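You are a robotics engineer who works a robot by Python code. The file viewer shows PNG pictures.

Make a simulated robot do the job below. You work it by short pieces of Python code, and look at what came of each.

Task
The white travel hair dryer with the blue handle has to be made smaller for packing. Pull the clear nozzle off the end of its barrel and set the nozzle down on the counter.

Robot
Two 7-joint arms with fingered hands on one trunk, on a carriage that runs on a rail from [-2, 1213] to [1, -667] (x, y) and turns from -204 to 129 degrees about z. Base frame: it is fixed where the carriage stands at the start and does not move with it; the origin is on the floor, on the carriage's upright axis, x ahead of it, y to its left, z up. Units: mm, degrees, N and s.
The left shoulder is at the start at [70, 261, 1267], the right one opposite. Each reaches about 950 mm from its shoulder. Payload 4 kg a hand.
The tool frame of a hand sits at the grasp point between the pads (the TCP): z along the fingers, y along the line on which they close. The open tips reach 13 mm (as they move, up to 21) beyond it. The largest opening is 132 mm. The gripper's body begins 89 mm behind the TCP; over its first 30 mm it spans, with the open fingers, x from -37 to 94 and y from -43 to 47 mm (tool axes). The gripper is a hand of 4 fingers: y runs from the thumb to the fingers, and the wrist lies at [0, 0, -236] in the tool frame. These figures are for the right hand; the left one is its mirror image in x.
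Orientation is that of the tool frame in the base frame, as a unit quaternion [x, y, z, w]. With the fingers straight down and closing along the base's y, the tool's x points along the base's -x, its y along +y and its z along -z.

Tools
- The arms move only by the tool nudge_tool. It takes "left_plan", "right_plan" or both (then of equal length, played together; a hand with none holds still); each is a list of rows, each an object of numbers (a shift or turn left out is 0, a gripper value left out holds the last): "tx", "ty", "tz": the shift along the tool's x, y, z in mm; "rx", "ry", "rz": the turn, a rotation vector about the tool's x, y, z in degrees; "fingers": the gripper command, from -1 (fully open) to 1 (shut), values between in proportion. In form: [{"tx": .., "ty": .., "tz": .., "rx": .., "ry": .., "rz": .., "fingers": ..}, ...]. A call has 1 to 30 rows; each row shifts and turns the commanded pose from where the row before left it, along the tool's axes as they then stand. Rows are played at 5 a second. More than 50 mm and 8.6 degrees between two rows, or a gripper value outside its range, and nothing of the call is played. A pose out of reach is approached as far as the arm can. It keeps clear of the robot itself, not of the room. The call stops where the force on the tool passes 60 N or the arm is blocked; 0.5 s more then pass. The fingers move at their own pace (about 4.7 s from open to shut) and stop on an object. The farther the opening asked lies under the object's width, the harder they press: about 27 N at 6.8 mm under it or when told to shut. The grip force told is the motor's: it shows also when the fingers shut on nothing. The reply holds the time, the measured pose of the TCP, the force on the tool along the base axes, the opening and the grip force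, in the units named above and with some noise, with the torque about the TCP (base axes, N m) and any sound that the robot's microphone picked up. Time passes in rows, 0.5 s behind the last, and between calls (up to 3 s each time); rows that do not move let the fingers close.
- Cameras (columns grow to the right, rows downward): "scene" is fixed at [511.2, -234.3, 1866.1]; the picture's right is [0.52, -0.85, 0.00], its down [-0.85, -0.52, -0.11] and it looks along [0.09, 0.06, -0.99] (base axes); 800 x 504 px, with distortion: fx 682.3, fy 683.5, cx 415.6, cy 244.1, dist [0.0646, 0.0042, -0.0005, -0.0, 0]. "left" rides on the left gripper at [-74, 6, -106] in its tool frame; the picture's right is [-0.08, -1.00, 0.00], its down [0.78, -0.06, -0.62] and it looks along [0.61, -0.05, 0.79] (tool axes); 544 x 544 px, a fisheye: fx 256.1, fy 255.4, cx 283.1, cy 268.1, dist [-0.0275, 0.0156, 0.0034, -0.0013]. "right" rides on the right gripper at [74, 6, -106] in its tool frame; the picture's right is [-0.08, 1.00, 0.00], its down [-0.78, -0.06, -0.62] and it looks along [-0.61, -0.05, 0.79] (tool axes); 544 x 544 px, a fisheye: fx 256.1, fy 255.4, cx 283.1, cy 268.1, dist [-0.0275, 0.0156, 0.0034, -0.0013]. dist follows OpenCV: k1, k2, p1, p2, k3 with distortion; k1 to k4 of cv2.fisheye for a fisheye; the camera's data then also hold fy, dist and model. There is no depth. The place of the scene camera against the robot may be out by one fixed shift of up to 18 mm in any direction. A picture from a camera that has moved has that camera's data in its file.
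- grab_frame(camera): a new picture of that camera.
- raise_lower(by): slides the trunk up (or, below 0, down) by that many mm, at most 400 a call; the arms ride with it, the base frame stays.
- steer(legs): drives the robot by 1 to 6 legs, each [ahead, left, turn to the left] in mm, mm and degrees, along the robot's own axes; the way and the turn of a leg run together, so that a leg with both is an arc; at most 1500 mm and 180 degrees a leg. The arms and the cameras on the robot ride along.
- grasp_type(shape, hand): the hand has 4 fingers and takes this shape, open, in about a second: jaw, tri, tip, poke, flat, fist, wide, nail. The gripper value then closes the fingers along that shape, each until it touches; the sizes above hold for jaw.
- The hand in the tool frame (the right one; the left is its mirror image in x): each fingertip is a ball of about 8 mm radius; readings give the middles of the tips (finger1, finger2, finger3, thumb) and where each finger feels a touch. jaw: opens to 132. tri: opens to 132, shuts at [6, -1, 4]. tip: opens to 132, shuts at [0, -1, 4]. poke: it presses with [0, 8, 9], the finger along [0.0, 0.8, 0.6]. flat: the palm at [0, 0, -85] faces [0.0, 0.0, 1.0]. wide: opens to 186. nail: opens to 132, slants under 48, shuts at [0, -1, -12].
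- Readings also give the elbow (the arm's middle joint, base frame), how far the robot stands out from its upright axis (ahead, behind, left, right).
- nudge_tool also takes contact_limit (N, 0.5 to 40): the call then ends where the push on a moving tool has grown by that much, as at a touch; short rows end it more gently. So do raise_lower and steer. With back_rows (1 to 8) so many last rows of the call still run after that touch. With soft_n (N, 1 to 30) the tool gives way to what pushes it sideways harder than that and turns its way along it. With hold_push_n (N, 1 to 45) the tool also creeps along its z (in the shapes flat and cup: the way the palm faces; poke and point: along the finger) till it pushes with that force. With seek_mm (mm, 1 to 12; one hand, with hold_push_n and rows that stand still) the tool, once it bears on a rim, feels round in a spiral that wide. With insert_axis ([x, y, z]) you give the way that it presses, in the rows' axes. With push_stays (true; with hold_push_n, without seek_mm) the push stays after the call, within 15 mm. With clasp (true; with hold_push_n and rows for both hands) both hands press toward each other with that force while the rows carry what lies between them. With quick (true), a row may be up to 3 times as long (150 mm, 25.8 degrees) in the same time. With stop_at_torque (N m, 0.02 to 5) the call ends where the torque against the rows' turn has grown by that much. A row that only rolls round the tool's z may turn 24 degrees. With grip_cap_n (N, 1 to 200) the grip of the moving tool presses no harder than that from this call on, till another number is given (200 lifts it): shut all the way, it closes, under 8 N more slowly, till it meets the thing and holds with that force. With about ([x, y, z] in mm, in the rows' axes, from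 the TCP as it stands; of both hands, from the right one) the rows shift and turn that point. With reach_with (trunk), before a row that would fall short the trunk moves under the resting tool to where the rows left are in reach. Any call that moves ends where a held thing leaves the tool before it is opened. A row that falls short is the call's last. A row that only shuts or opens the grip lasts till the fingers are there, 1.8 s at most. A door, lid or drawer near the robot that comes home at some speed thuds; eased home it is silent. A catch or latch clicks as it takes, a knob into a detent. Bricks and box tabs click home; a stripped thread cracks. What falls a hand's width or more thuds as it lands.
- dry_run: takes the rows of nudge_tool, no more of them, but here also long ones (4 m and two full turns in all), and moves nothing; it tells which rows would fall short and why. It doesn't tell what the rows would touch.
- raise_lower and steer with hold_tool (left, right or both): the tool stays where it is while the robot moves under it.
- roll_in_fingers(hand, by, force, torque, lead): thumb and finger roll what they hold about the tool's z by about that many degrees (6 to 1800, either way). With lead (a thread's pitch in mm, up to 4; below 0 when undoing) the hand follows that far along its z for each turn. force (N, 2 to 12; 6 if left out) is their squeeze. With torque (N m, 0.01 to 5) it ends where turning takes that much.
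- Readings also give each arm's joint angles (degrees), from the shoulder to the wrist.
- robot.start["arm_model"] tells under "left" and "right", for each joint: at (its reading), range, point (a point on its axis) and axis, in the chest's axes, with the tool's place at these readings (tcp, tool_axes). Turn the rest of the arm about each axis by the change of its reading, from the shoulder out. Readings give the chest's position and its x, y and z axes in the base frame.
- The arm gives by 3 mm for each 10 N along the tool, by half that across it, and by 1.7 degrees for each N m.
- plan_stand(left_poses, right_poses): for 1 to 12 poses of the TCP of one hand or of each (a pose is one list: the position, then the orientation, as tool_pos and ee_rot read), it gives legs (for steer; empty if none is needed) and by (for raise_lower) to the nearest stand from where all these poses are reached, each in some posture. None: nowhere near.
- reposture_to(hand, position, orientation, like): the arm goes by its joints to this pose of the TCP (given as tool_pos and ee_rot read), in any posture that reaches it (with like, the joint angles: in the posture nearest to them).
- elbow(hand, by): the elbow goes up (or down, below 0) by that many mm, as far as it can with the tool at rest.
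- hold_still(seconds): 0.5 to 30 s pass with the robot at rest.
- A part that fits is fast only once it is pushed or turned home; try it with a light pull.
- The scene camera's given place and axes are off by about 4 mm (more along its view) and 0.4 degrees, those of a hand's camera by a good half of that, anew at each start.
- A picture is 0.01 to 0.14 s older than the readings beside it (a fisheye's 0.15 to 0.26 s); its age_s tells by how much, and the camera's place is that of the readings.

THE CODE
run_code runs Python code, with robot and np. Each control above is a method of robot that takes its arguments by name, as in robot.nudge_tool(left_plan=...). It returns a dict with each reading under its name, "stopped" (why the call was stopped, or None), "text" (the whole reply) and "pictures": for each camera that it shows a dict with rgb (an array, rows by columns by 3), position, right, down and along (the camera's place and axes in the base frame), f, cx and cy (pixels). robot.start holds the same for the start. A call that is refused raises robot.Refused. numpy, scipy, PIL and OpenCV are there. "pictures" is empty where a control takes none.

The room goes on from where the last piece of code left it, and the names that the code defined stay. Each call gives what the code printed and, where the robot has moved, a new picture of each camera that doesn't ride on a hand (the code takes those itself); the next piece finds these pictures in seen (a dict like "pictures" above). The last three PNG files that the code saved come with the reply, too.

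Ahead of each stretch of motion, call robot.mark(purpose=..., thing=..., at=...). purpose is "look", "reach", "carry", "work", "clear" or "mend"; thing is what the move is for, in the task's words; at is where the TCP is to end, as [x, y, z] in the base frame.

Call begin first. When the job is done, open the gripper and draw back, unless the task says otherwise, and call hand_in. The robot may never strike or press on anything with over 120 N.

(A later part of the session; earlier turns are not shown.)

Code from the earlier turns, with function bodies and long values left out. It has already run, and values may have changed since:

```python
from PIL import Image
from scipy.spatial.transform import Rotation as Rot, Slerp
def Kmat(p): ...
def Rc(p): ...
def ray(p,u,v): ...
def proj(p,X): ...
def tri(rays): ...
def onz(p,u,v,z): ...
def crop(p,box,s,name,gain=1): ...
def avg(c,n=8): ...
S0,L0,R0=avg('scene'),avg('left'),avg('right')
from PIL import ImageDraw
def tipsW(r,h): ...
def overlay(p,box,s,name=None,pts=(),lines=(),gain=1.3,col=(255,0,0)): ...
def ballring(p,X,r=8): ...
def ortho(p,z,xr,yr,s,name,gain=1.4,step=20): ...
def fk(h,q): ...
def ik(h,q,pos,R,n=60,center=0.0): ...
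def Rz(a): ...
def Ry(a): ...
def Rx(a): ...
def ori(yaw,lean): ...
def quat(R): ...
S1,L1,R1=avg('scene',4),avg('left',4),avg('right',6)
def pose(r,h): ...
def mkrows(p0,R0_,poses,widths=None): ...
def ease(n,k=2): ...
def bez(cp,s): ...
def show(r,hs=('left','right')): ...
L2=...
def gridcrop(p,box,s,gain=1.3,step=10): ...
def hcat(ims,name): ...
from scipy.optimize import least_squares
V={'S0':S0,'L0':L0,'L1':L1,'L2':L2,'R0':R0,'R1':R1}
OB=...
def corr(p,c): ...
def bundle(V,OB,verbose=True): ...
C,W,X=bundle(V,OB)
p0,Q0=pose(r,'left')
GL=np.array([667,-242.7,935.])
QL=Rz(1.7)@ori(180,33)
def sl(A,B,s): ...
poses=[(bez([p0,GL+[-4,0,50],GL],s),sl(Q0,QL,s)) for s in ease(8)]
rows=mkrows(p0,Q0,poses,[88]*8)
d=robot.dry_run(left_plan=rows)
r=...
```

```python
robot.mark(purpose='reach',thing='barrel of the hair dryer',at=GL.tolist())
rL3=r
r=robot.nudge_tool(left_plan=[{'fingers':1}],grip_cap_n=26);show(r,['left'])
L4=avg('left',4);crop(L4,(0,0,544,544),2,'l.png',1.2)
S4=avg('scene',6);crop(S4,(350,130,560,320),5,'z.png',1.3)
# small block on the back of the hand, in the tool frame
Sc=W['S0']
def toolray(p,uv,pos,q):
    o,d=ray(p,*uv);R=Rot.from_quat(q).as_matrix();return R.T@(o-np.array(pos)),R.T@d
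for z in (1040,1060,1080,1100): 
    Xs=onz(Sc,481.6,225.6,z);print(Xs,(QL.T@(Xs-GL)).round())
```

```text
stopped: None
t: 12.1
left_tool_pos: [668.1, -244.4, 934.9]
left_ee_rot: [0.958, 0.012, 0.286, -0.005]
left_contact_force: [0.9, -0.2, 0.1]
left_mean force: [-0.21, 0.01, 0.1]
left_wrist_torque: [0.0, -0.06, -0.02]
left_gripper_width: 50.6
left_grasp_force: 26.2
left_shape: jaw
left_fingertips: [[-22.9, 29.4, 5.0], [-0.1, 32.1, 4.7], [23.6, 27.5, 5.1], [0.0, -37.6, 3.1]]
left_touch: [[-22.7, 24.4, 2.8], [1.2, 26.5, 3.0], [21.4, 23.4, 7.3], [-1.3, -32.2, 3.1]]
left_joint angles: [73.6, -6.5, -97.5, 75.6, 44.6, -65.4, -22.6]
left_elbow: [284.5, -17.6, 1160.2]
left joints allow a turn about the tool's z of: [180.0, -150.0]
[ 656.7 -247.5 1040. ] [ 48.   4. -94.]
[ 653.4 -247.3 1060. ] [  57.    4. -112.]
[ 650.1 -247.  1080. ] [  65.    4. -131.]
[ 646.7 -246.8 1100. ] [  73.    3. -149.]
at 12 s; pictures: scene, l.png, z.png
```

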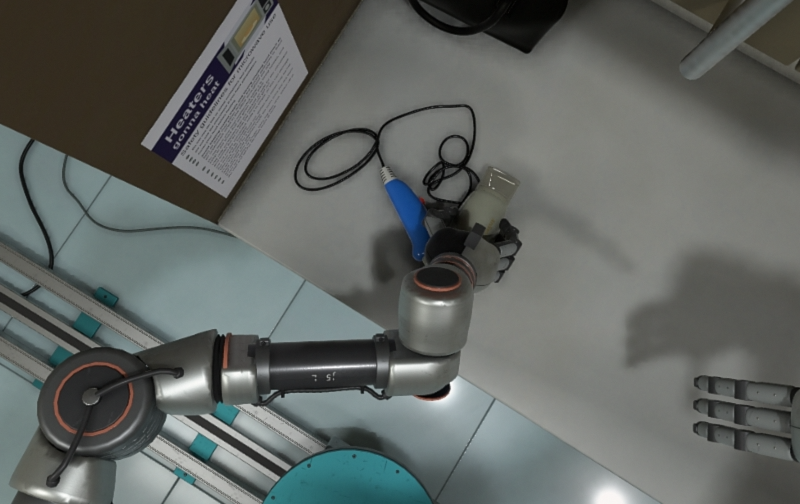

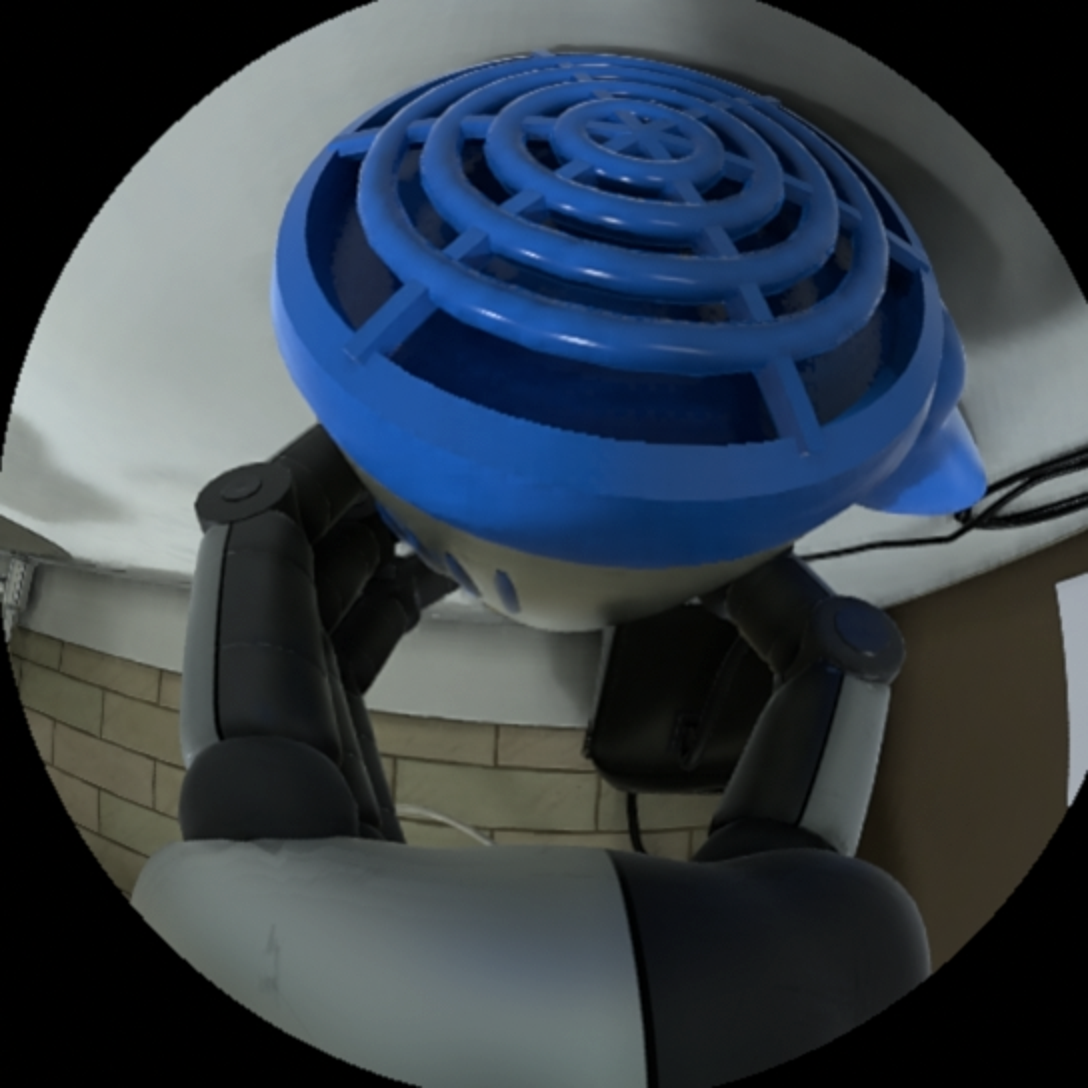

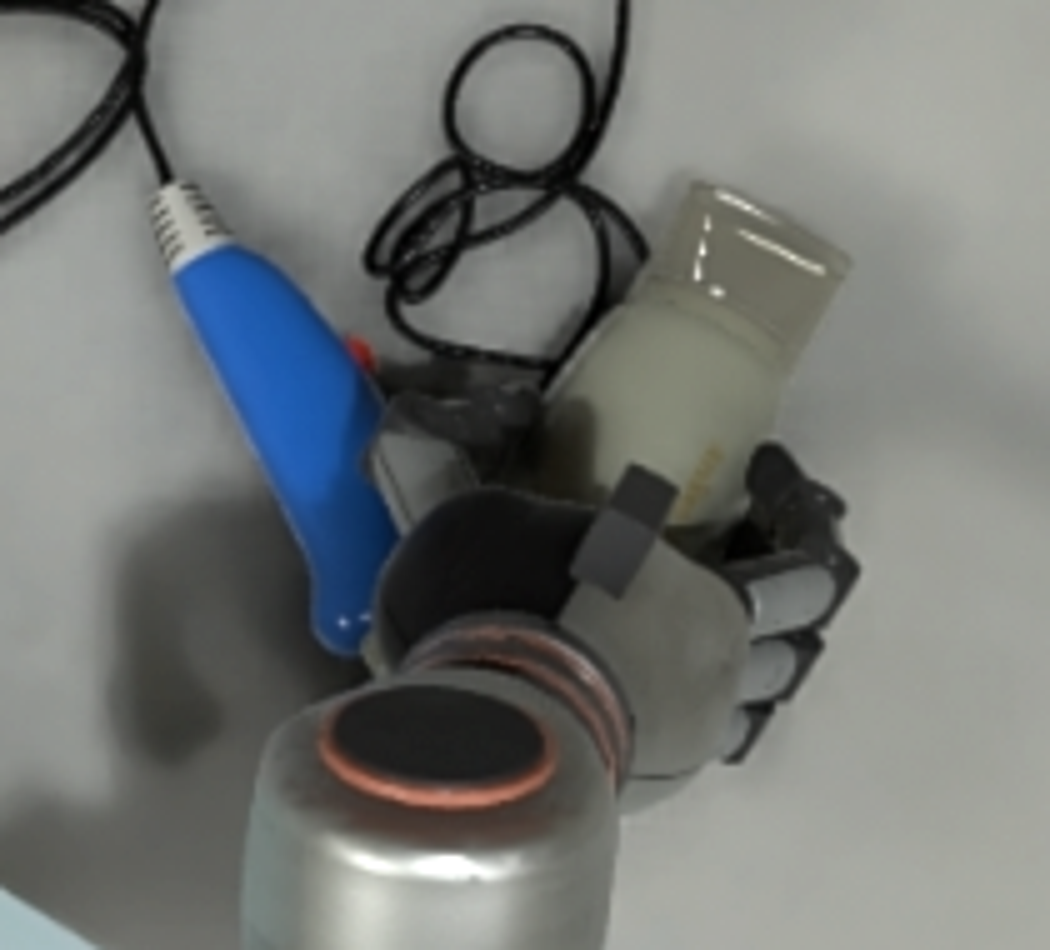

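```python
c=np.array(r['chest position']);Q=np.array(r['chest axes']).T
QR=Rz(1.7)@ori(180,2);PRE=np.array([745,-243,1020.])
q0=np.array(r['right_joint angles'])
for seed in ([85,25,-75,65,-105,90,-15],[100,25,-100,65,-80,90,-5]):
    q1,e,pts=ik('right',seed,Q.T@(PRE-c),Q.T@QR,n=100);print(q1.round(),e,(Q@pts[3]+c).round())
    q=q1
    for p in ([735,-240,934],[770,-239,934],[740,-350,920]):
        q,e,pts=ik('right',q,Q.T@(np.array(p)-c),Q.T@QR,n=100);print('  ',q.round(),round(e,3),(Q@pts[3]+c).round())
    for s in np.linspace(0,1,9):
        p,R,pts,_=fk('right',q0+(q1-q0)*s);print('     ',s,(Q@p+c).round(),(Q@pts[5]+c).round(),(Q@pts[3]+c).round())
```

```text
[  84.   23.  -77.   46. -103.   93.  -42.] 0.00010026779075110261 [ 551. -519. 1240.]
   [  77.   22.  -78.   46. -104.   85.  -41.] 0.001 [ 545. -518. 1197.]
   [  79.   17.  -78.   32. -104.   84.  -50.] 0.001 [ 539. -484. 1204.]
   [  74.   39.  -78.   62. -103.   84.  -42.] 0.001 [ 546. -624. 1189.]
      0.0 [ 633. -597. 1152.] [ 633. -597. 1388.] [ 377. -750. 1539.]
      0.125 [ 658. -679. 1144.] [ 644. -707. 1378.] [ 354. -838. 1478.]
      0.25 [ 671. -725. 1094.] [ 656. -779. 1324.] [ 349. -891. 1393.]
      0.375 [ 683. -719. 1024.] [ 678. -795. 1247.] [ 368. -903. 1300.]
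      0.5 [ 700. -660.  958.] [ 713. -750. 1177.] [ 408. -875. 1221.]
      0.625 [ 718. -564.  919.] [ 750. -653. 1136.] [ 460. -811. 1170.]
      0.75 [ 733. -451.  917.] [ 775. -522. 1138.] [ 511. -722. 1157.]
      0.875 [ 742. -340.  952.] [ 773. -379. 1183.] [ 545. -621. 1184.]
      1.0 [ 745. -243. 1020.] [ 737. -243. 1256.] [ 551. -519. 1240.]
[  93.   23. -101.   46.  -83.   84.  -41.] 0.0005804718548803479 [ 552. -519. 1281.]
   [  86.   22. -102.   46.  -85.   77.  -40.] 0.001 [ 550. -514. 1238.]
   [  85.   17. -101.   32.  -83.   78.  -50.] 0.001 [ 542. -482. 1229.]
   [  86.   38. -103.   61.  -87.   74.  -41.] 0.001 [ 554. -618. 1241.]
      0.0 [ 633. -597. 1152.] [ 633. -597. 1388.] [ 377. -750. 1539.]
      0.125 [ 656. -685. 1140.] [ 644. -720. 1373.] [ 350. -840. 1478.]
      0.25 [ 664. -729. 1081.] [ 653. -796. 1308.] [ 345. -894. 1390.]
      0.375 [ 672. -712. 1003.] [ 675. -807. 1220.] [ 365. -905. 1297.]
      0.5 [ 685. -640.  937.] [ 710. -751. 1144.] [ 409. -873. 1219.]
      0.625 [ 698. -535.  902.] [ 747. -643. 1106.] [ 466. -807. 1176.]
      0.75 [ 711. -424.  904.] [ 771. -507. 1117.] [ 518. -716. 1174.]
      0.875 [ 726. -324.  944.] [ 769. -368. 1172.] [ 552. -616. 1213.]
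      1.0 [ 745. -243. 1020.] [ 737. -243. 1256.] [ 552. -518. 1281.]
at 12 s; pictures: none, as the robot has not moved
```

```python
PRE=np.array([745,-255,1055.])
q1,e,pts=ik('right',[80,25,-62,55,-118,98,-40],Q.T@(PRE-c),Q.T@QR,n=100);print(q1.round(),e)
robot.mark(purpose='reach',thing='clear nozzle',at=[733,-239,933])
r=robot.grasp_type(shape='tip',hand='right');show(r,['right'])
try:
    r=robot.reposture_to(hand='right',position=PRE.tolist(),orientation=[float(x) for x in quat(QR)],like=q1.tolist());show(r)
except robot.Refused as ex: print('refused',ex)
R5=avg('right',6);crop(R5,(0,0,544,544),2,'r.png',1.1)
```

```text
[  81.   23.  -61.   50. -115.  102.  -43.] 4.032558765158333e-05
stopped: None
t: 13.0
right_tool_pos: [633.4, -596.1, 1150.9]
right_ee_rot: [-0.24, 0.971, 0.0, 0.001]
right_contact_force: [0.8, -0.8, 0.3]
right_wrist_torque: [0.02, 0.01, 0.0]
right_gripper_width: 132.1
right_grasp_force: 0.0
right_shape: tip
right_fingertips: [[23.2, 99.3, -9.7], [-0.1, 73.4, 5.6], [-22.6, 100.6, -10.1], [-0.3, -76.2, 4.0]]
right_joint angles: [-12.6, 141.0, -15.9, 101.4, -38.4, 58.6, 84.4]
right_elbow: [378.4, -748.9, 1539.8]
stopped: None
t: 17.2
left_tool_pos: [668.0, -244.3, 934.9]
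left_ee_rot: [0.958, 0.013, 0.286, -0.004]
left_contact_force: [-0.3, 0.1, -0.3]
left_wrist_torque: [-0.04, -0.09, -0.01]
left_gripper_width: 50.6
left_grasp_force: 26.0
left_shape: jaw
left_fingertips: [[-22.9, 29.4, 5.0], [-0.1, 32.1, 4.7], [23.6, 27.5, 5.1], [0.0, -37.6, 3.1]]
left_touch: [[-22.2, 24.4, 2.8], [1.1, 25.8, 3.3], [20.9, 22.8, 6.9], [-0.2, -32.3, 2.9]]
left_joint angles: [73.7, -6.5, -97.4, 75.7, 44.7, -65.5, -22.6]
left_elbow: [286.5, -19.4, 1158.5]
right_tool_pos: [745.2, -255.2, 1054.1]
right_ee_rot: [1.0, 0.013, 0.016, -0.001]
right_contact_force: [0.4, -1.2, 0.5]
right_wrist_torque: [0.01, 0.01, 0.01]
right_gripper_width: 132.0
right_grasp_force: 0.1
right_shape: tip
right_fingertips: [[23.2, 99.3, -9.7], [-0.1, 73.4, 5.6], [-22.6, 100.6, -10.1], [-0.3, -76.2, 4.0]]
right_joint angles: [81.4, 23.2, -61.2, 49.3, -114.5, 102.2, -42.8]
right_elbow: [550.0, -522.3, 1227.6]
at 17 s; pictures: scene, r.png
```

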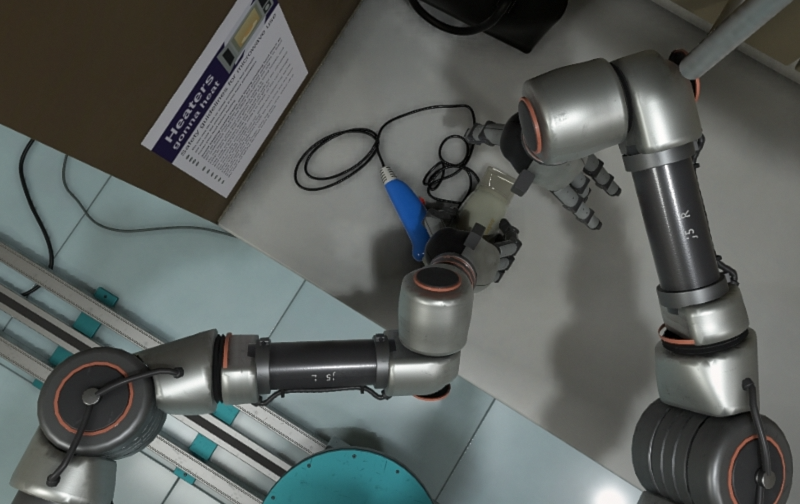

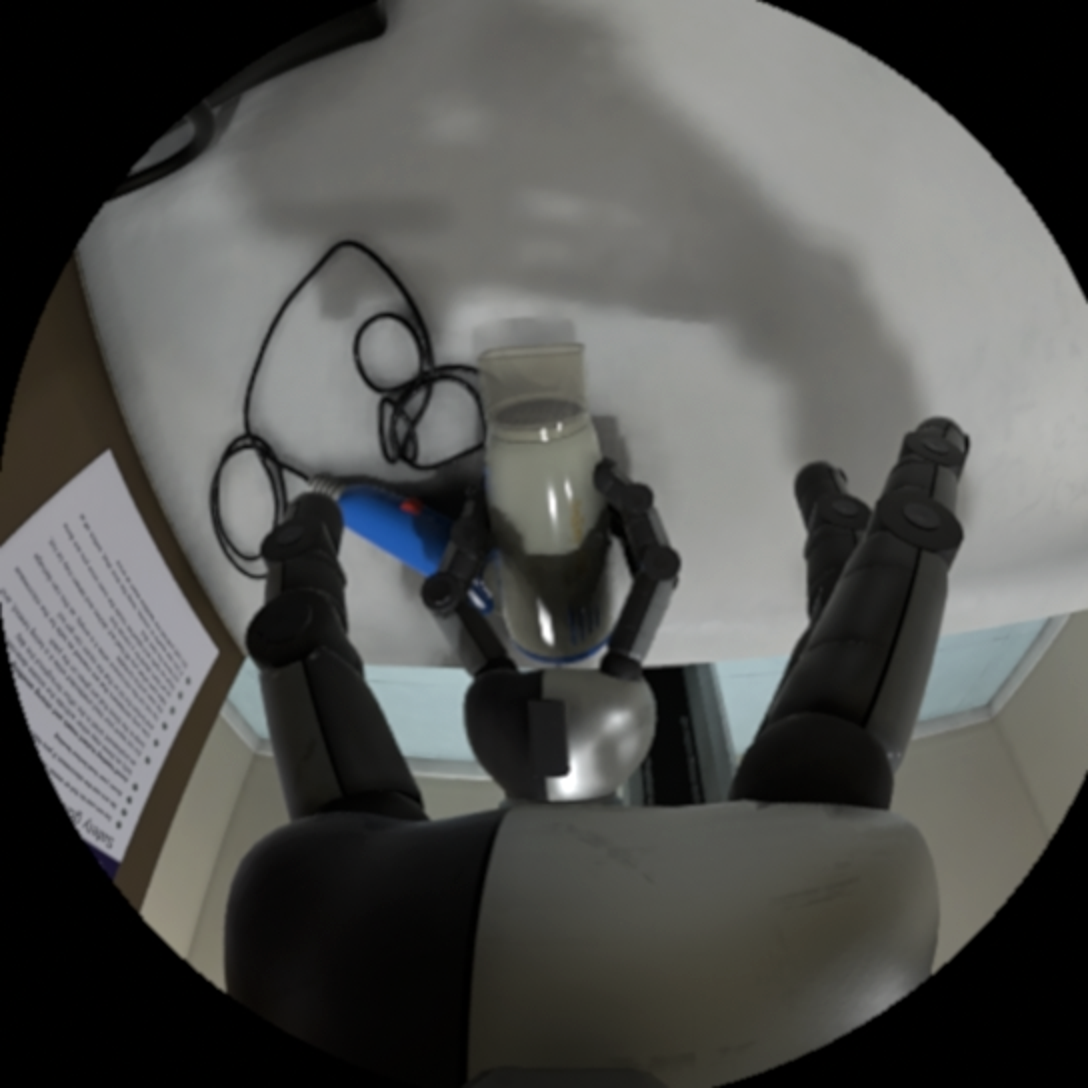

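```python
V['R5']=R5
OB['apex']['R5']=(174,121);OB['poster3']['R5']=(54.5,224);OB['poster1']['R5']=(109.5,326);OB['cross']['R5']=(125,220)
C,W,X=bundle(V,OB)
S4c=dict(W['S0']);S4c['rgb']=S4['rgb']
def ring(cn,ry,rz,R=np.eye(3)): return [np.array(cn)+R@np.array([0,ry*np.cos(t),rz*np.sin(t)]) for t in np.linspace(0,2*np.pi,41)]
print('nzR',tri([ray(S4c,520,181.8),ray(W['R5'],291.5,173)]),'nzL',tri([ray(S4c,488.5,166.2),ray(W['R5'],239,177.5)]))
Rn=Rz(2.5)@Ry(2)@Rx(-8)
Ls=[ring([716,-240,930],25.5,25.5,Rn),ring([724,-239.6,930],25,25,Rn),ring([756,-238.3,929],25,6,Rn)]
hcat([gridcrop(W['R5'],(225,150,335,270),7,gain=1.5),overlay(W['R5'],(225,150,335,270),7,lines=Ls+[ballring(W['R5'],x) for x in tipsW(r,'left')],gain=1.5)],'a.png')
hcat([ortho(S4c,930,(670,780),(-290,-190),7,None,step=10),overlay(S4c,(460,155,535,232),10,lines=Ls)],'b.png')
```

```text
{'S': array([ 4.85, -7.04, -0.85, -0.22,  0.05, -0.48]), 'L': array([ 0.86, -0.91,  3.6 , -0.01, -0.08, -0.15]), 'R': array([ 1.8 , -0.01, -3.15,  0.04, -0.03, -0.13])}
s1r [ 595.7 -253.7  966.7] {'S0': 0.6, 'L0': 0.4, 'L1': 0.5, 'L2': 0.0, 'R1': 0.8}
s1f [ 626.8 -252.7  966.5] {'S0': 0.5, 'L0': 1.5, 'L1': 0.2, 'L2': 0.2}
s4r [ 601.5 -268.2  958.5] {'S0': 0.3, 'L1': 0.1, 'L2': 0.1, 'R1': 0.2}
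s4f [ 621.5 -267.6  957.6] {'S0': 0.3, 'L1': 0.2, 'L2': 0.2, 'R1': 0.3}
grille [ 574.6 -245.1  925.8] {'S0': 0.2, 'L1': 1.7, 'L2': 0.4}
root [676.9 -85.  909.8] {'S0': 0.4, 'L0': 0.4, 'L2': 0.1}
apex [ 819.3 -143.5  897.6] {'S0': 0.8, 'L2': 0.1, 'R5': 0.4}
nzR [ 754.8 -263.4  934.2] {'S0': 0.3, 'L2': 0.2}
nzL [ 752.8 -215.6  928.5] {'S0': 0.3, 'L2': 0.2}
cross [707.  -53.7 896.1] {'S0': 1.8, 'L2': 0.7, 'R1': 1.4, 'R0': 1.7, 'R5': 6.5}
poster3 [733.1  74.7 924.1] {'S0': 0.2, 'R0': 0.3, 'R1': 0.2, 'L2': 0.6, 'R5': 0.4}
poster1 [522.5  73.9 923.9] {'S0': 0.6, 'L0': 0.5, 'R5': 0.4}
poster2 [ 522.2   73.2 1223. ] {'S0': 0.2, 'L0': 0.1}
nzR (array([ 755. , -263. ,  931.9]), [1.0, 1.0]) nzL (array([ 752.2, -213.3,  926.3]), [0.0, 0.0])
at 17 s; pictures: a.png, b.png
```

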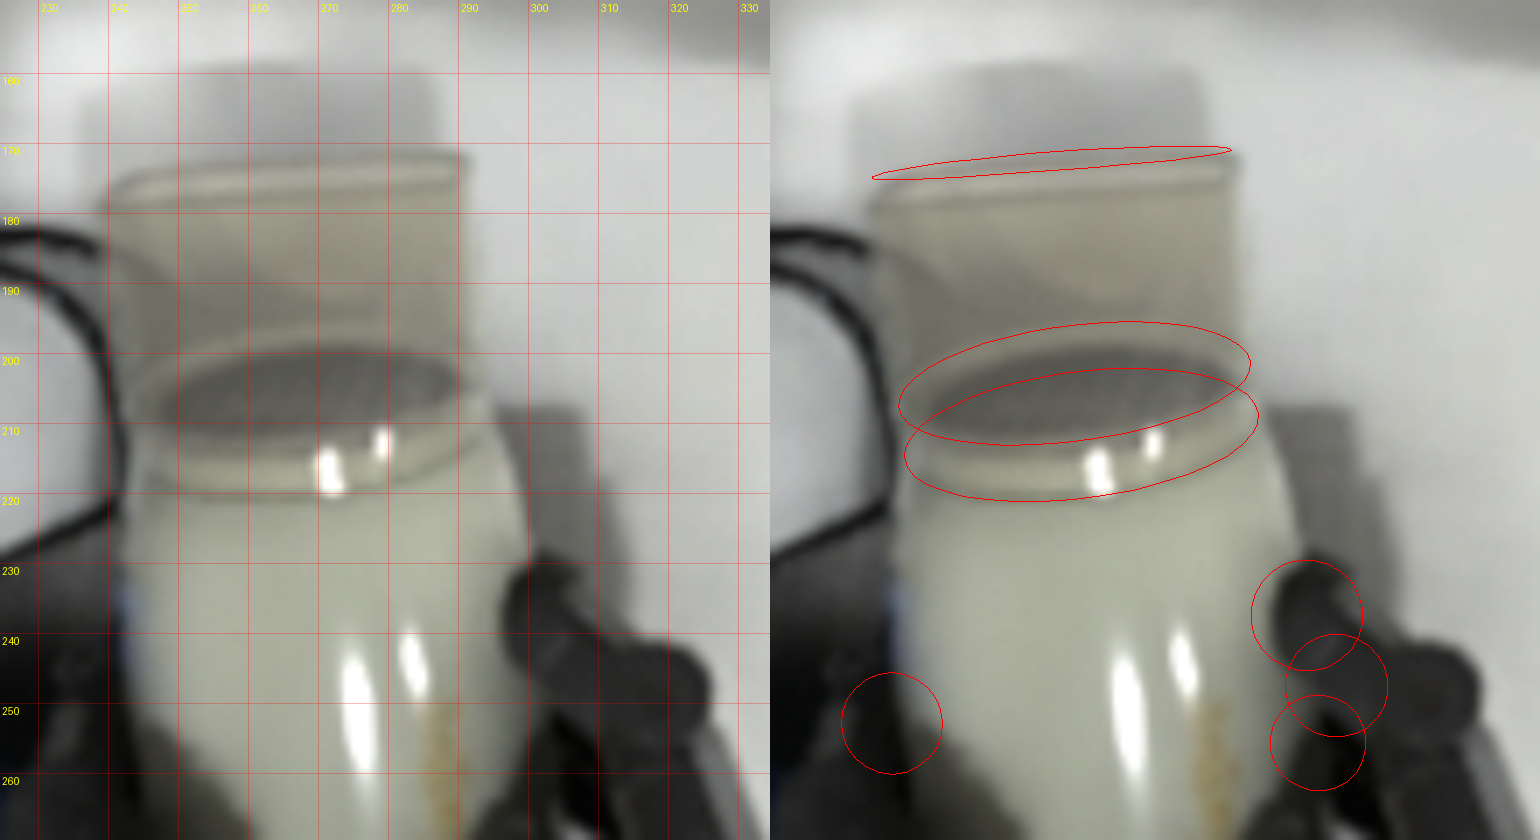

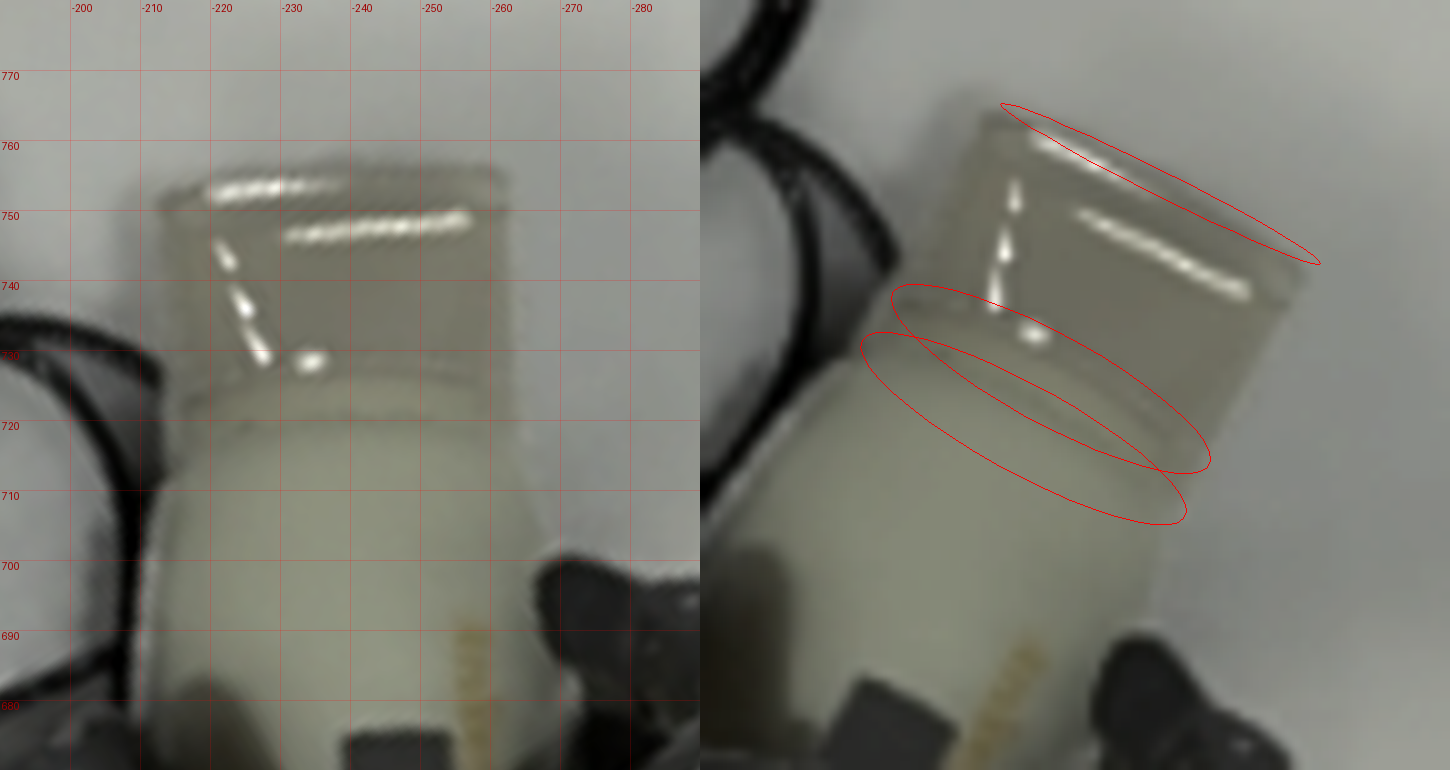

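```python
QG=Rz(2.5)@Rx(-5)@ori(180,1)
GR=np.array([729.5,-239.3,929.5])-QG@np.array([0,-1.3,4.5]);print(GR)
robot.mark(purpose='reach',thing='clear nozzle',at=GR.tolist())
poses=[(bez([PRE,GR+[3,4,60],GR],s),sl(QR,QG,s)) for s in ease(9)]
rows=mkrows(PRE,QR,poses,[74]*9)
AX=Rz(2.5)@Ry(1.5)@np.array([1.,0,0])
d=robot.dry_run(right_plan=rows+mkrows(GR,QG,[(GR+AX*30,QG)]));print(d['text'])
if 'every row is in reach' in d['text']:
    r=robot.nudge_tool(right_plan=rows);show(r)
    R6=corr(avg('right',6),C['R'])
    Ls=[ring([716,-240,930],25,25,Rn),ring([723,-239.6,930],24.5,24.5,Rn),ring([753.6,-238.3,929],25,6,Rn)]
    crop(R6,(0,0,544,544),2,'r.png',1.3)
    overlay(R6,(170,160,400,340),5,'a.png',lines=Ls+[ballring(R6,x) for x in tipsW(r,'right')],gain=1.5)
```

```text
[ 729.46092339 -240.20547831  934.09549584]
every row is in reach
right fingertips at the last pose, as now bent (base frame): [[787.0, -336.0, 952.0], [763.0, -313.0, 935.0], [741.0, -338.0, 952.0], [756.0, -163.0, 923.0]]
stopped: None
t: 19.3
left_tool_pos: [668.2, -244.4, 934.9]
left_ee_rot: [0.958, 0.013, 0.286, -0.004]
left_contact_force: [0.3, -0.5, -0.1]
left_wrist_torque: [0.0, -0.06, -0.02]
left_gripper_width: 50.6
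left_grasp_force: 26.0
left_shape: jaw
left_fingertips: [[-22.9, 29.4, 5.0], [-0.1, 32.1, 4.7], [23.6, 27.5, 5.1], [0.0, -37.6, 3.1]]
left_touch: [[-21.9, 23.7, 2.4], [0.9, 27.0, 2.9], [21.1, 23.3, 5.9], [-1.0, -32.0, 2.6]]
left_joint angles: [73.7, -6.5, -97.4, 75.7, 44.7, -65.5, -22.6]
left_elbow: [286.5, -19.4, 1158.5]
right_tool_pos: [729.9, -240.3, 933.7]
right_ee_rot: [0.999, 0.022, 0.011, 0.043]
right_contact_force: [0.5, 0.7, 0.0]
right_wrist_torque: [0.01, 0.02, 0.01]
right_gripper_width: 75.3
right_grasp_force: 0.0
right_shape: tip
right_fingertips: [[23.2, 98.9, -9.7], [0.3, 44.9, 3.8], [-22.9, 98.7, -8.6], [0.2, -47.1, 4.2]]
right_joint angles: [74.0, 18.5, -66.1, 44.1, -118.1, 94.4, -42.9]
right_elbow: [538.9, -499.0, 1179.0]
right joints allow a turn about the tool's z of: [220.0, -130.0]
at 19 s; pictures: scene, r.png, a.png
```

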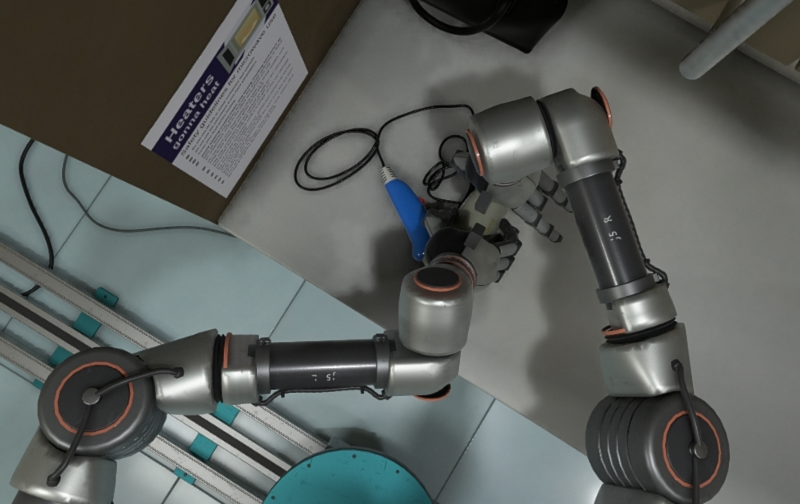

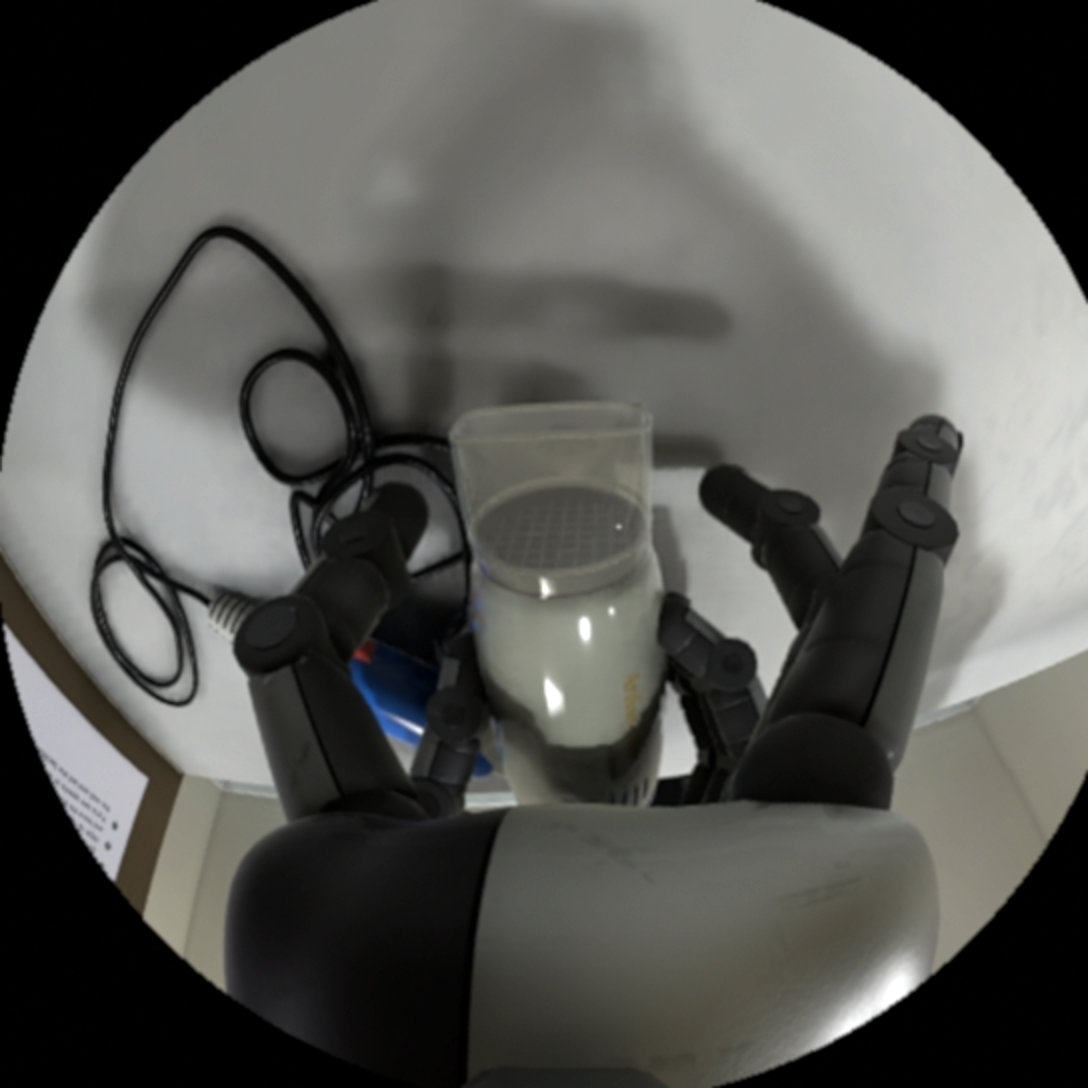

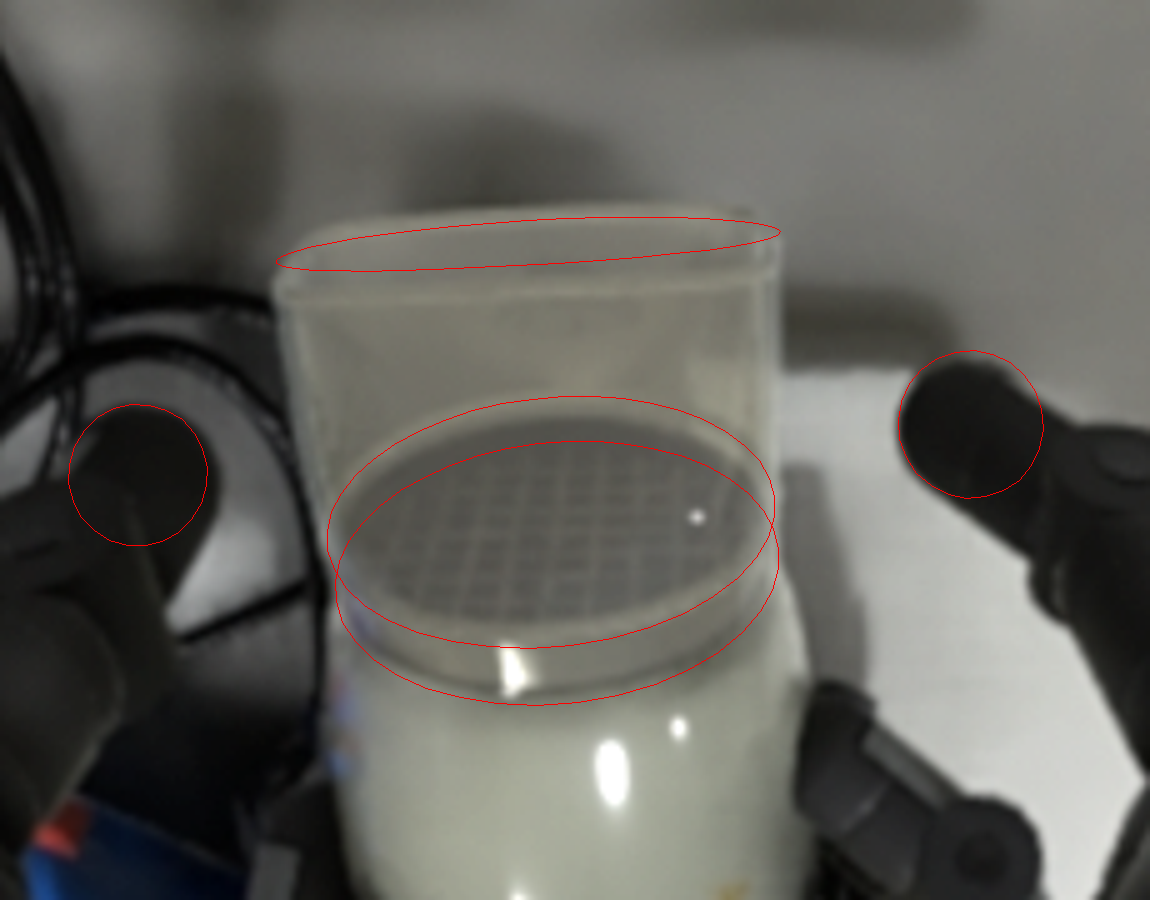

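```python
robot.mark(purpose='reach',thing='clear nozzle',at=GR.tolist())
r=robot.nudge_tool(right_plan=[{'fingers':1}],grip_cap_n=24);show(r)
R7=corr(avg('right',4),C['R'])
overlay(R7,(150,140,420,400),4,'a.png',gain=1.5)
```

```text
stopped: None
t: 21.4
left_tool_pos: [668.1, -244.6, 935.1]
left_ee_rot: [0.958, 0.012, 0.286, -0.005]
left_contact_force: [-0.1, -0.4, 0.2]
left_mean force: [-0.14, 0.04, -0.04]
left_wrist_torque: [0.0, -0.03, 0.02]
left_gripper_width: 50.6
left_grasp_force: 25.8
left_shape: jaw
left_fingertips: [[-22.9, 29.4, 5.0], [-0.1, 32.1, 4.7], [23.6, 27.5, 5.1], [0.0, -37.6, 3.1]]
left_touch: [[-21.9, 23.3, 2.9], [1.3, 27.5, 2.9], [21.6, 22.5, 7.2], [-1.7, -31.7, 3.3]]
left_joint angles: [73.7, -6.5, -97.4, 75.8, 44.6, -65.5, -22.6]
left_elbow: [286.5, -19.4, 1158.5]
right_tool_pos: [730.0, -240.4, 933.7]
right_ee_rot: [0.999, 0.021, 0.011, 0.043]
right_contact_force: [-0.4, 0.4, 1.0]
right_mean force: [-0.24, 0.1, -0.08]
right_wrist_torque: [-0.04, 0.01, 0.03]
right_gripper_width: 46.0
right_grasp_force: 24.2
right_shape: tip
right_fingertips: [[23.9, 90.3, -2.3], [0.0, 28.9, 5.0], [-23.0, 90.7, -2.0], [-0.4, -33.9, 3.9]]
right_touch: [-, [0.4, 23.0, 4.3], -, [0.2, -28.3, 3.9]]
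right_joint angles: [74.0, 18.5, -66.1, 44.1, -118.1, 94.4, -42.9]
right_elbow: [538.9, -499.0, 1179.0]
right joints allow a turn about the tool's z of: [220.0, -130.0]
at 21 s; pictures: scene, a.png
```

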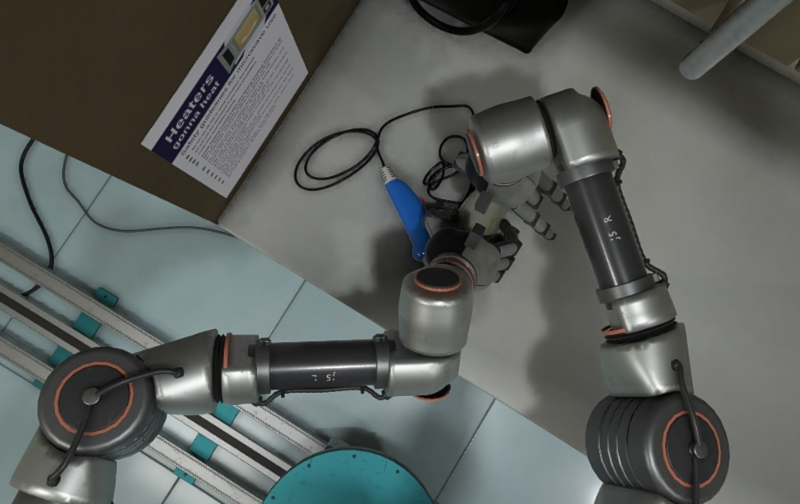

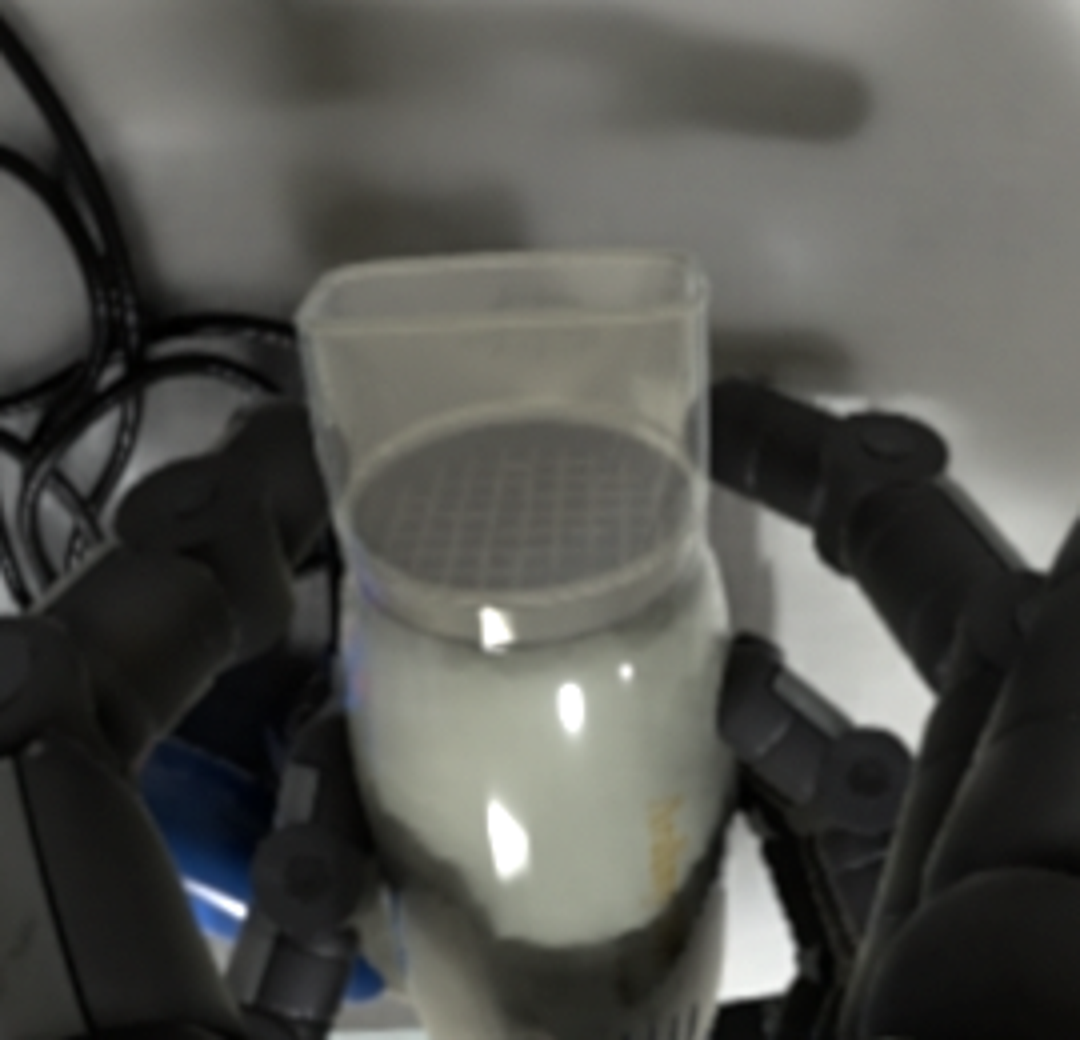

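```python
PE=GR+AX*26
robot.mark(purpose='work',thing='clear nozzle',at=PE.tolist())
rows=mkrows(GR,QG,[(GR+AX*26*s,QG) for s in ease(12)])
r=robot.nudge_tool(right_plan=rows,contact_limit=28);show(r)
R8=corr(avg('right',4),C['R'])
overlay(R8,(150,140,420,400),4,'a.png',gain=1.5)
```

```text
stopped: None
t: 24.0
left_tool_pos: [668.1, -244.4, 934.9]
left_ee_rot: [0.958, 0.013, 0.286, -0.005]
left_contact_force: [0.4, 0.0, 0.5]
left_wrist_torque: [0.0, -0.07, 0.02]
left_gripper_width: 50.6
left_grasp_force: 26.0
left_shape: jaw
left_fingertips: [[-22.9, 29.4, 5.0], [-0.1, 32.1, 4.7], [23.6, 27.5, 5.1], [0.0, -37.6, 3.1]]
left_touch: [[-22.3, 23.6, 2.6], [1.4, 26.9, 2.2], [20.7, 23.2, 6.2], [-1.1, -32.1, 2.7]]
left_joint angles: [73.7, -6.5, -97.4, 75.7, 44.6, -65.5, -22.6]
left_elbow: [286.5, -19.4, 1158.5]
right_tool_pos: [756.4, -239.4, 934.1]
right_ee_rot: [0.999, 0.023, 0.009, 0.043]
right_contact_force: [1.0, 0.0, 0.5]
right_wrist_torque: [0.01, -0.01, -0.01]
right_gripper_width: 45.9
right_grasp_force: 24.3
right_shape: tip
right_fingertips: [[22.6, 77.0, 4.1], [0.0, 28.9, 5.0], [-23.2, 77.7, 4.2], [-0.4, -33.9, 3.9]]
right_touch: [-, [-1.0, 24.9, 4.1], -, [-0.1, -27.9, 3.7]]
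right_joint angles: [76.1, 14.7, -65.8, 32.8, -118.8, 91.9, -49.5]
right_elbow: [532.9, -471.2, 1191.7]
right joints allow a turn about the tool's z of: [220.0, -120.0]
heard: pop
at 24 s; pictures: scene, a.png
```

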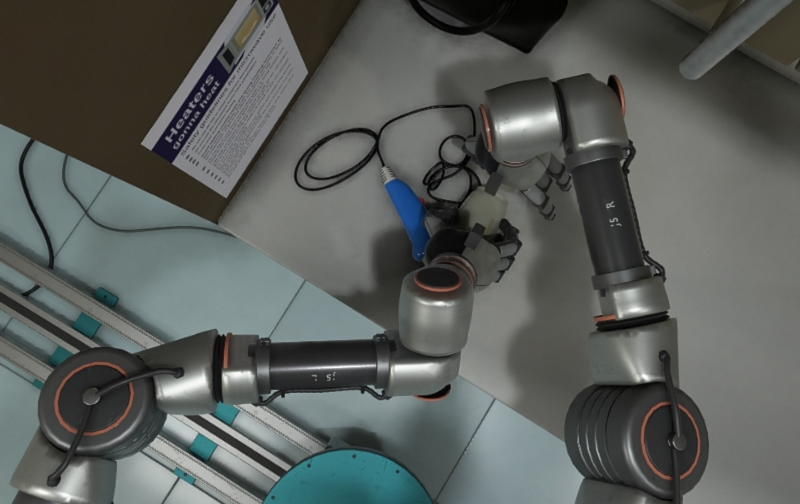

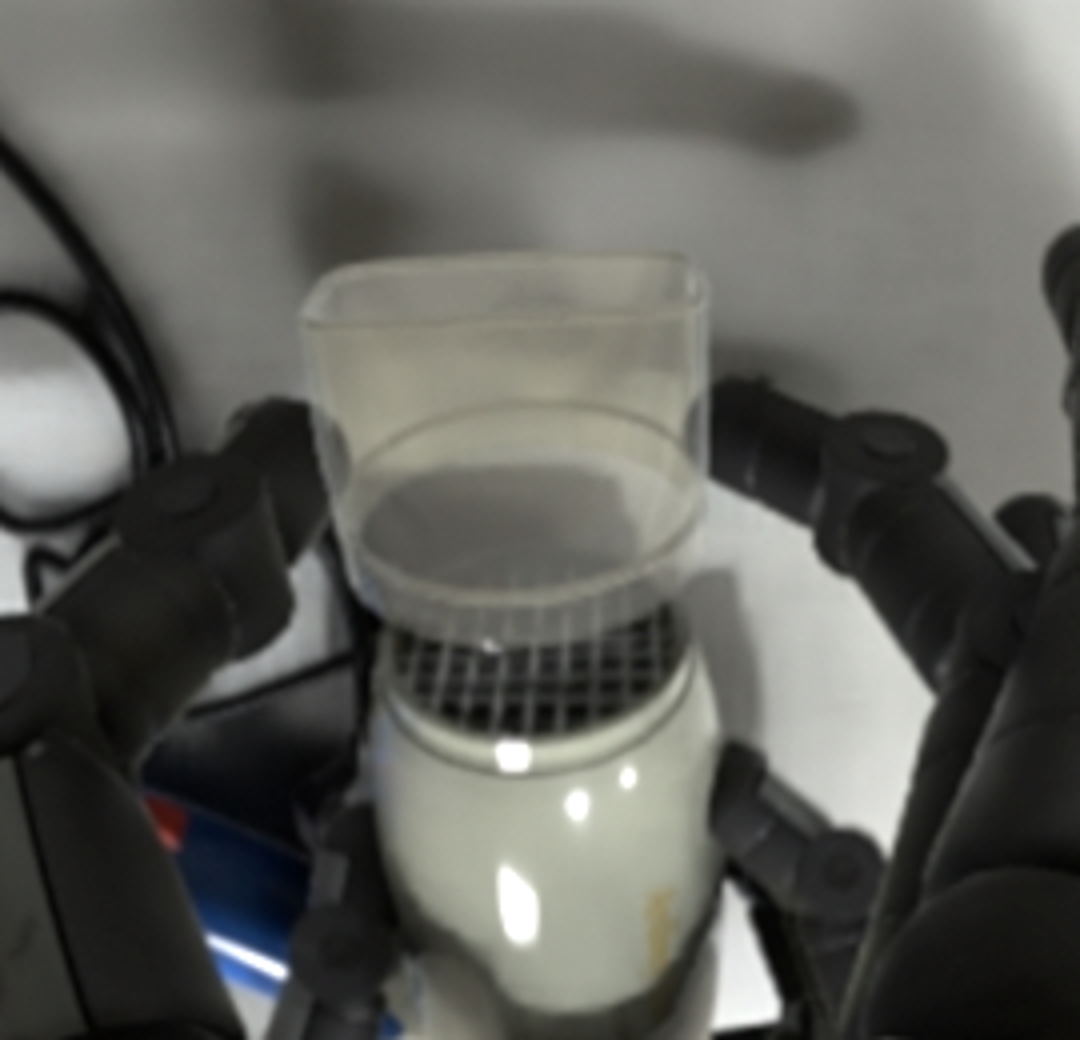

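```python
def onplane(p,uv,P0,n):
    o,d=ray(p,*uv);return o+d*((P0-o)@n)/(d@n)
for nm,uv,x in [('out low',(275.8,203.3),753.6),('out top',(275.8,220.3),753.6),('col low',(283.3,240),723.3),('col top',(279.5,290.3),723.3),('rear top',(279.5,301.3),716.3)]:
    print(nm,onplane(R7,uv,np.array([x,-239.3,929.5]),AX).round(1))
print('apex',tri([ray(W['R5'],174,121),ray(R6,110,115.5),ray(W['S0'],469.5,106.3),ray(W['L2'],348,220.8)]))
print('outlet top edge',[onplane(R7,uv,np.array([753.6,-239.3,929.5]),AX).round(1) for uv in [(233,222.3),(318,217.3)]])
q=np.array(r['right_joint angles'])
for tg,yaw in [([700,-390,920],0),([690,-390,920],-20),([700,-390,920],-40),([700,-390,920],-60),([660,-410,920],0)]:
    QP=Rz(yaw)@Ry(25)@ori(180,0);qq=q
    for s in np.linspace(0,1,10): qq,e,pts=ik('right',qq,Q.T@(PE+(np.array(tg)-PE)*s-c),Q.T@sl(QG,QP,s))
    print(tg,yaw,qq.round(),round(e,3),(Q@pts[3]+c).round())
```

```text
out low [ 753.4 -239.6  922.6]
out top [ 753.9 -238.5  943.7]
col low [ 722.9 -243.6  908.3]
col top [ 723.9 -238.   955.5]
rear top [ 716.9 -237.7  955.6]
apex (array([ 818.1, -144. ,  898.1]), [0.8, 2.9, 2.1, 0.0])
outlet top edge [array([ 753. , -219.3,  940.2]), array([ 754.8, -256.8,  944.9])]
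[700, -390, 920] 0 [  66.   33.  -59.   42. -103.  108.  -56.] 0.0 [ 539. -594. 1152.]
[690, -390, 920] -20 [ 61.  38. -53.  51. -98. 103. -34.] 0.0 [ 528. -636. 1134.]
[700, -390, 920] -40 [ 57.  42. -49.  56. -96.  97. -15.] 0.0 [ 518. -663. 1124.]
[700, -390, 920] -60 [ 51.  46. -45.  66. -95.  89.   6.] 0.0 [ 503. -697. 1113.]
[660, -410, 920] 0 [ 61.  40. -58.  58. -98. 108. -48.] 0.0 [ 527. -647. 1137.]
at 24 s; pictures: none, as the robot has not moved
```

```python
Rn0=Rz(2.5)@Ry(0.5)@Rx(-7);QP=Rz(-22)@Ry(23)@Rn0.T@QG
PA=np.array([702,-400,927.])
robot.mark(purpose='carry',thing='clear nozzle',at=[702,-400,918])
poses=[(bez([PE,[764,-320,948],[712,-395,955],PA],s),sl(QG,QP,np.clip((s-0.15)/0.8,0,1)**1.3)) for s in ease(11)]
rows=mkrows(PE,QG,poses,[34]*11)
down=mkrows(PA,QP,[(PA-[0,0,1.5*(i+1)],QP) for i in range(11)])
d=robot.dry_run(right_plan=rows+down);print(d['text'])
if 'every row is in reach' in d['text']:
    r=robot.nudge_tool(right_plan=rows);show(r,['right'])
    if r['stopped'] is None:
        r=robot.nudge_tool(right_plan=down,contact_limit=2);show(r,['right'])
    R9=corr(avg('right',4),C['R']);crop(R9,(0,0,544,544),2,'r.png',1.3)
```

```text
every row is in reach
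right fingertips at the last pose, as now bent (base frame): [[690.0, -478.0, 896.0], [689.0, -425.0, 905.0], [651.0, -462.0, 913.0], [714.0, -368.0, 909.0]]
stopped: None
t: 26.9
right_tool_pos: [702.4, -400.7, 930.2]
right_ee_rot: [0.964, -0.19, -0.179, -0.053]
right_contact_force: [2.2, 1.0, 3.9]
right_wrist_torque: [0.04, -0.02, -0.01]
right_gripper_width: 44.8
right_grasp_force: 24.3
right_shape: tip
right_fingertips: [[22.6, 77.0, 4.1], [-0.7, 27.9, 5.2], [-23.2, 77.7, 4.2], [-0.4, -33.9, 3.9]]
right_touch: [-, [0.6, 22.8, 5.0], -, [-0.6, -28.0, 3.9]]
right_joint angles: [61.6, 41.6, -55.0, 55.3, -96.2, 99.8, -31.1]
right_elbow: [528.6, -655.8, 1143.3]
right joints allow a turn about the tool's z of: [200.0, -140.0]
stopped: stopped in row 2 (right hand): the force on the tool changed by as much as was asked; the commanded pose now lies on the row's line, as far along as the tool got
t: 27.9
right_tool_pos: [702.3, -400.8, 930.4]
right_ee_rot: [0.964, -0.19, -0.181, -0.053]
right_contact_force: [-0.4, -0.1, 1.1]
right_wrist_torque: [-0.02, -0.01, 0.05]
right_gripper_width: 44.8
right_grasp_force: 24.4
right_shape: tip
right_fingertips: [[22.6, 77.0, 4.1], [-0.7, 27.9, 5.2], [-23.2, 77.7, 4.2], [-0.4, -33.9, 3.9]]
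right_touch: [-, [0.8, 22.6, 5.2], -, [-0.2, -28.5, 3.5]]
right_joint angles: [61.6, 41.7, -54.9, 55.4, -96.1, 99.8, -31.1]
right_elbow: [528.7, -659.3, 1140.5]
right joints allow a turn about the tool's z of: [200.0, -140.0]
stopped in row 2 (right hand): the force on the tool changed by as much as was asked; the commanded pose now lies on the row's line, as far along as the tool got
at 28 s; pictures: scene, r.png
```

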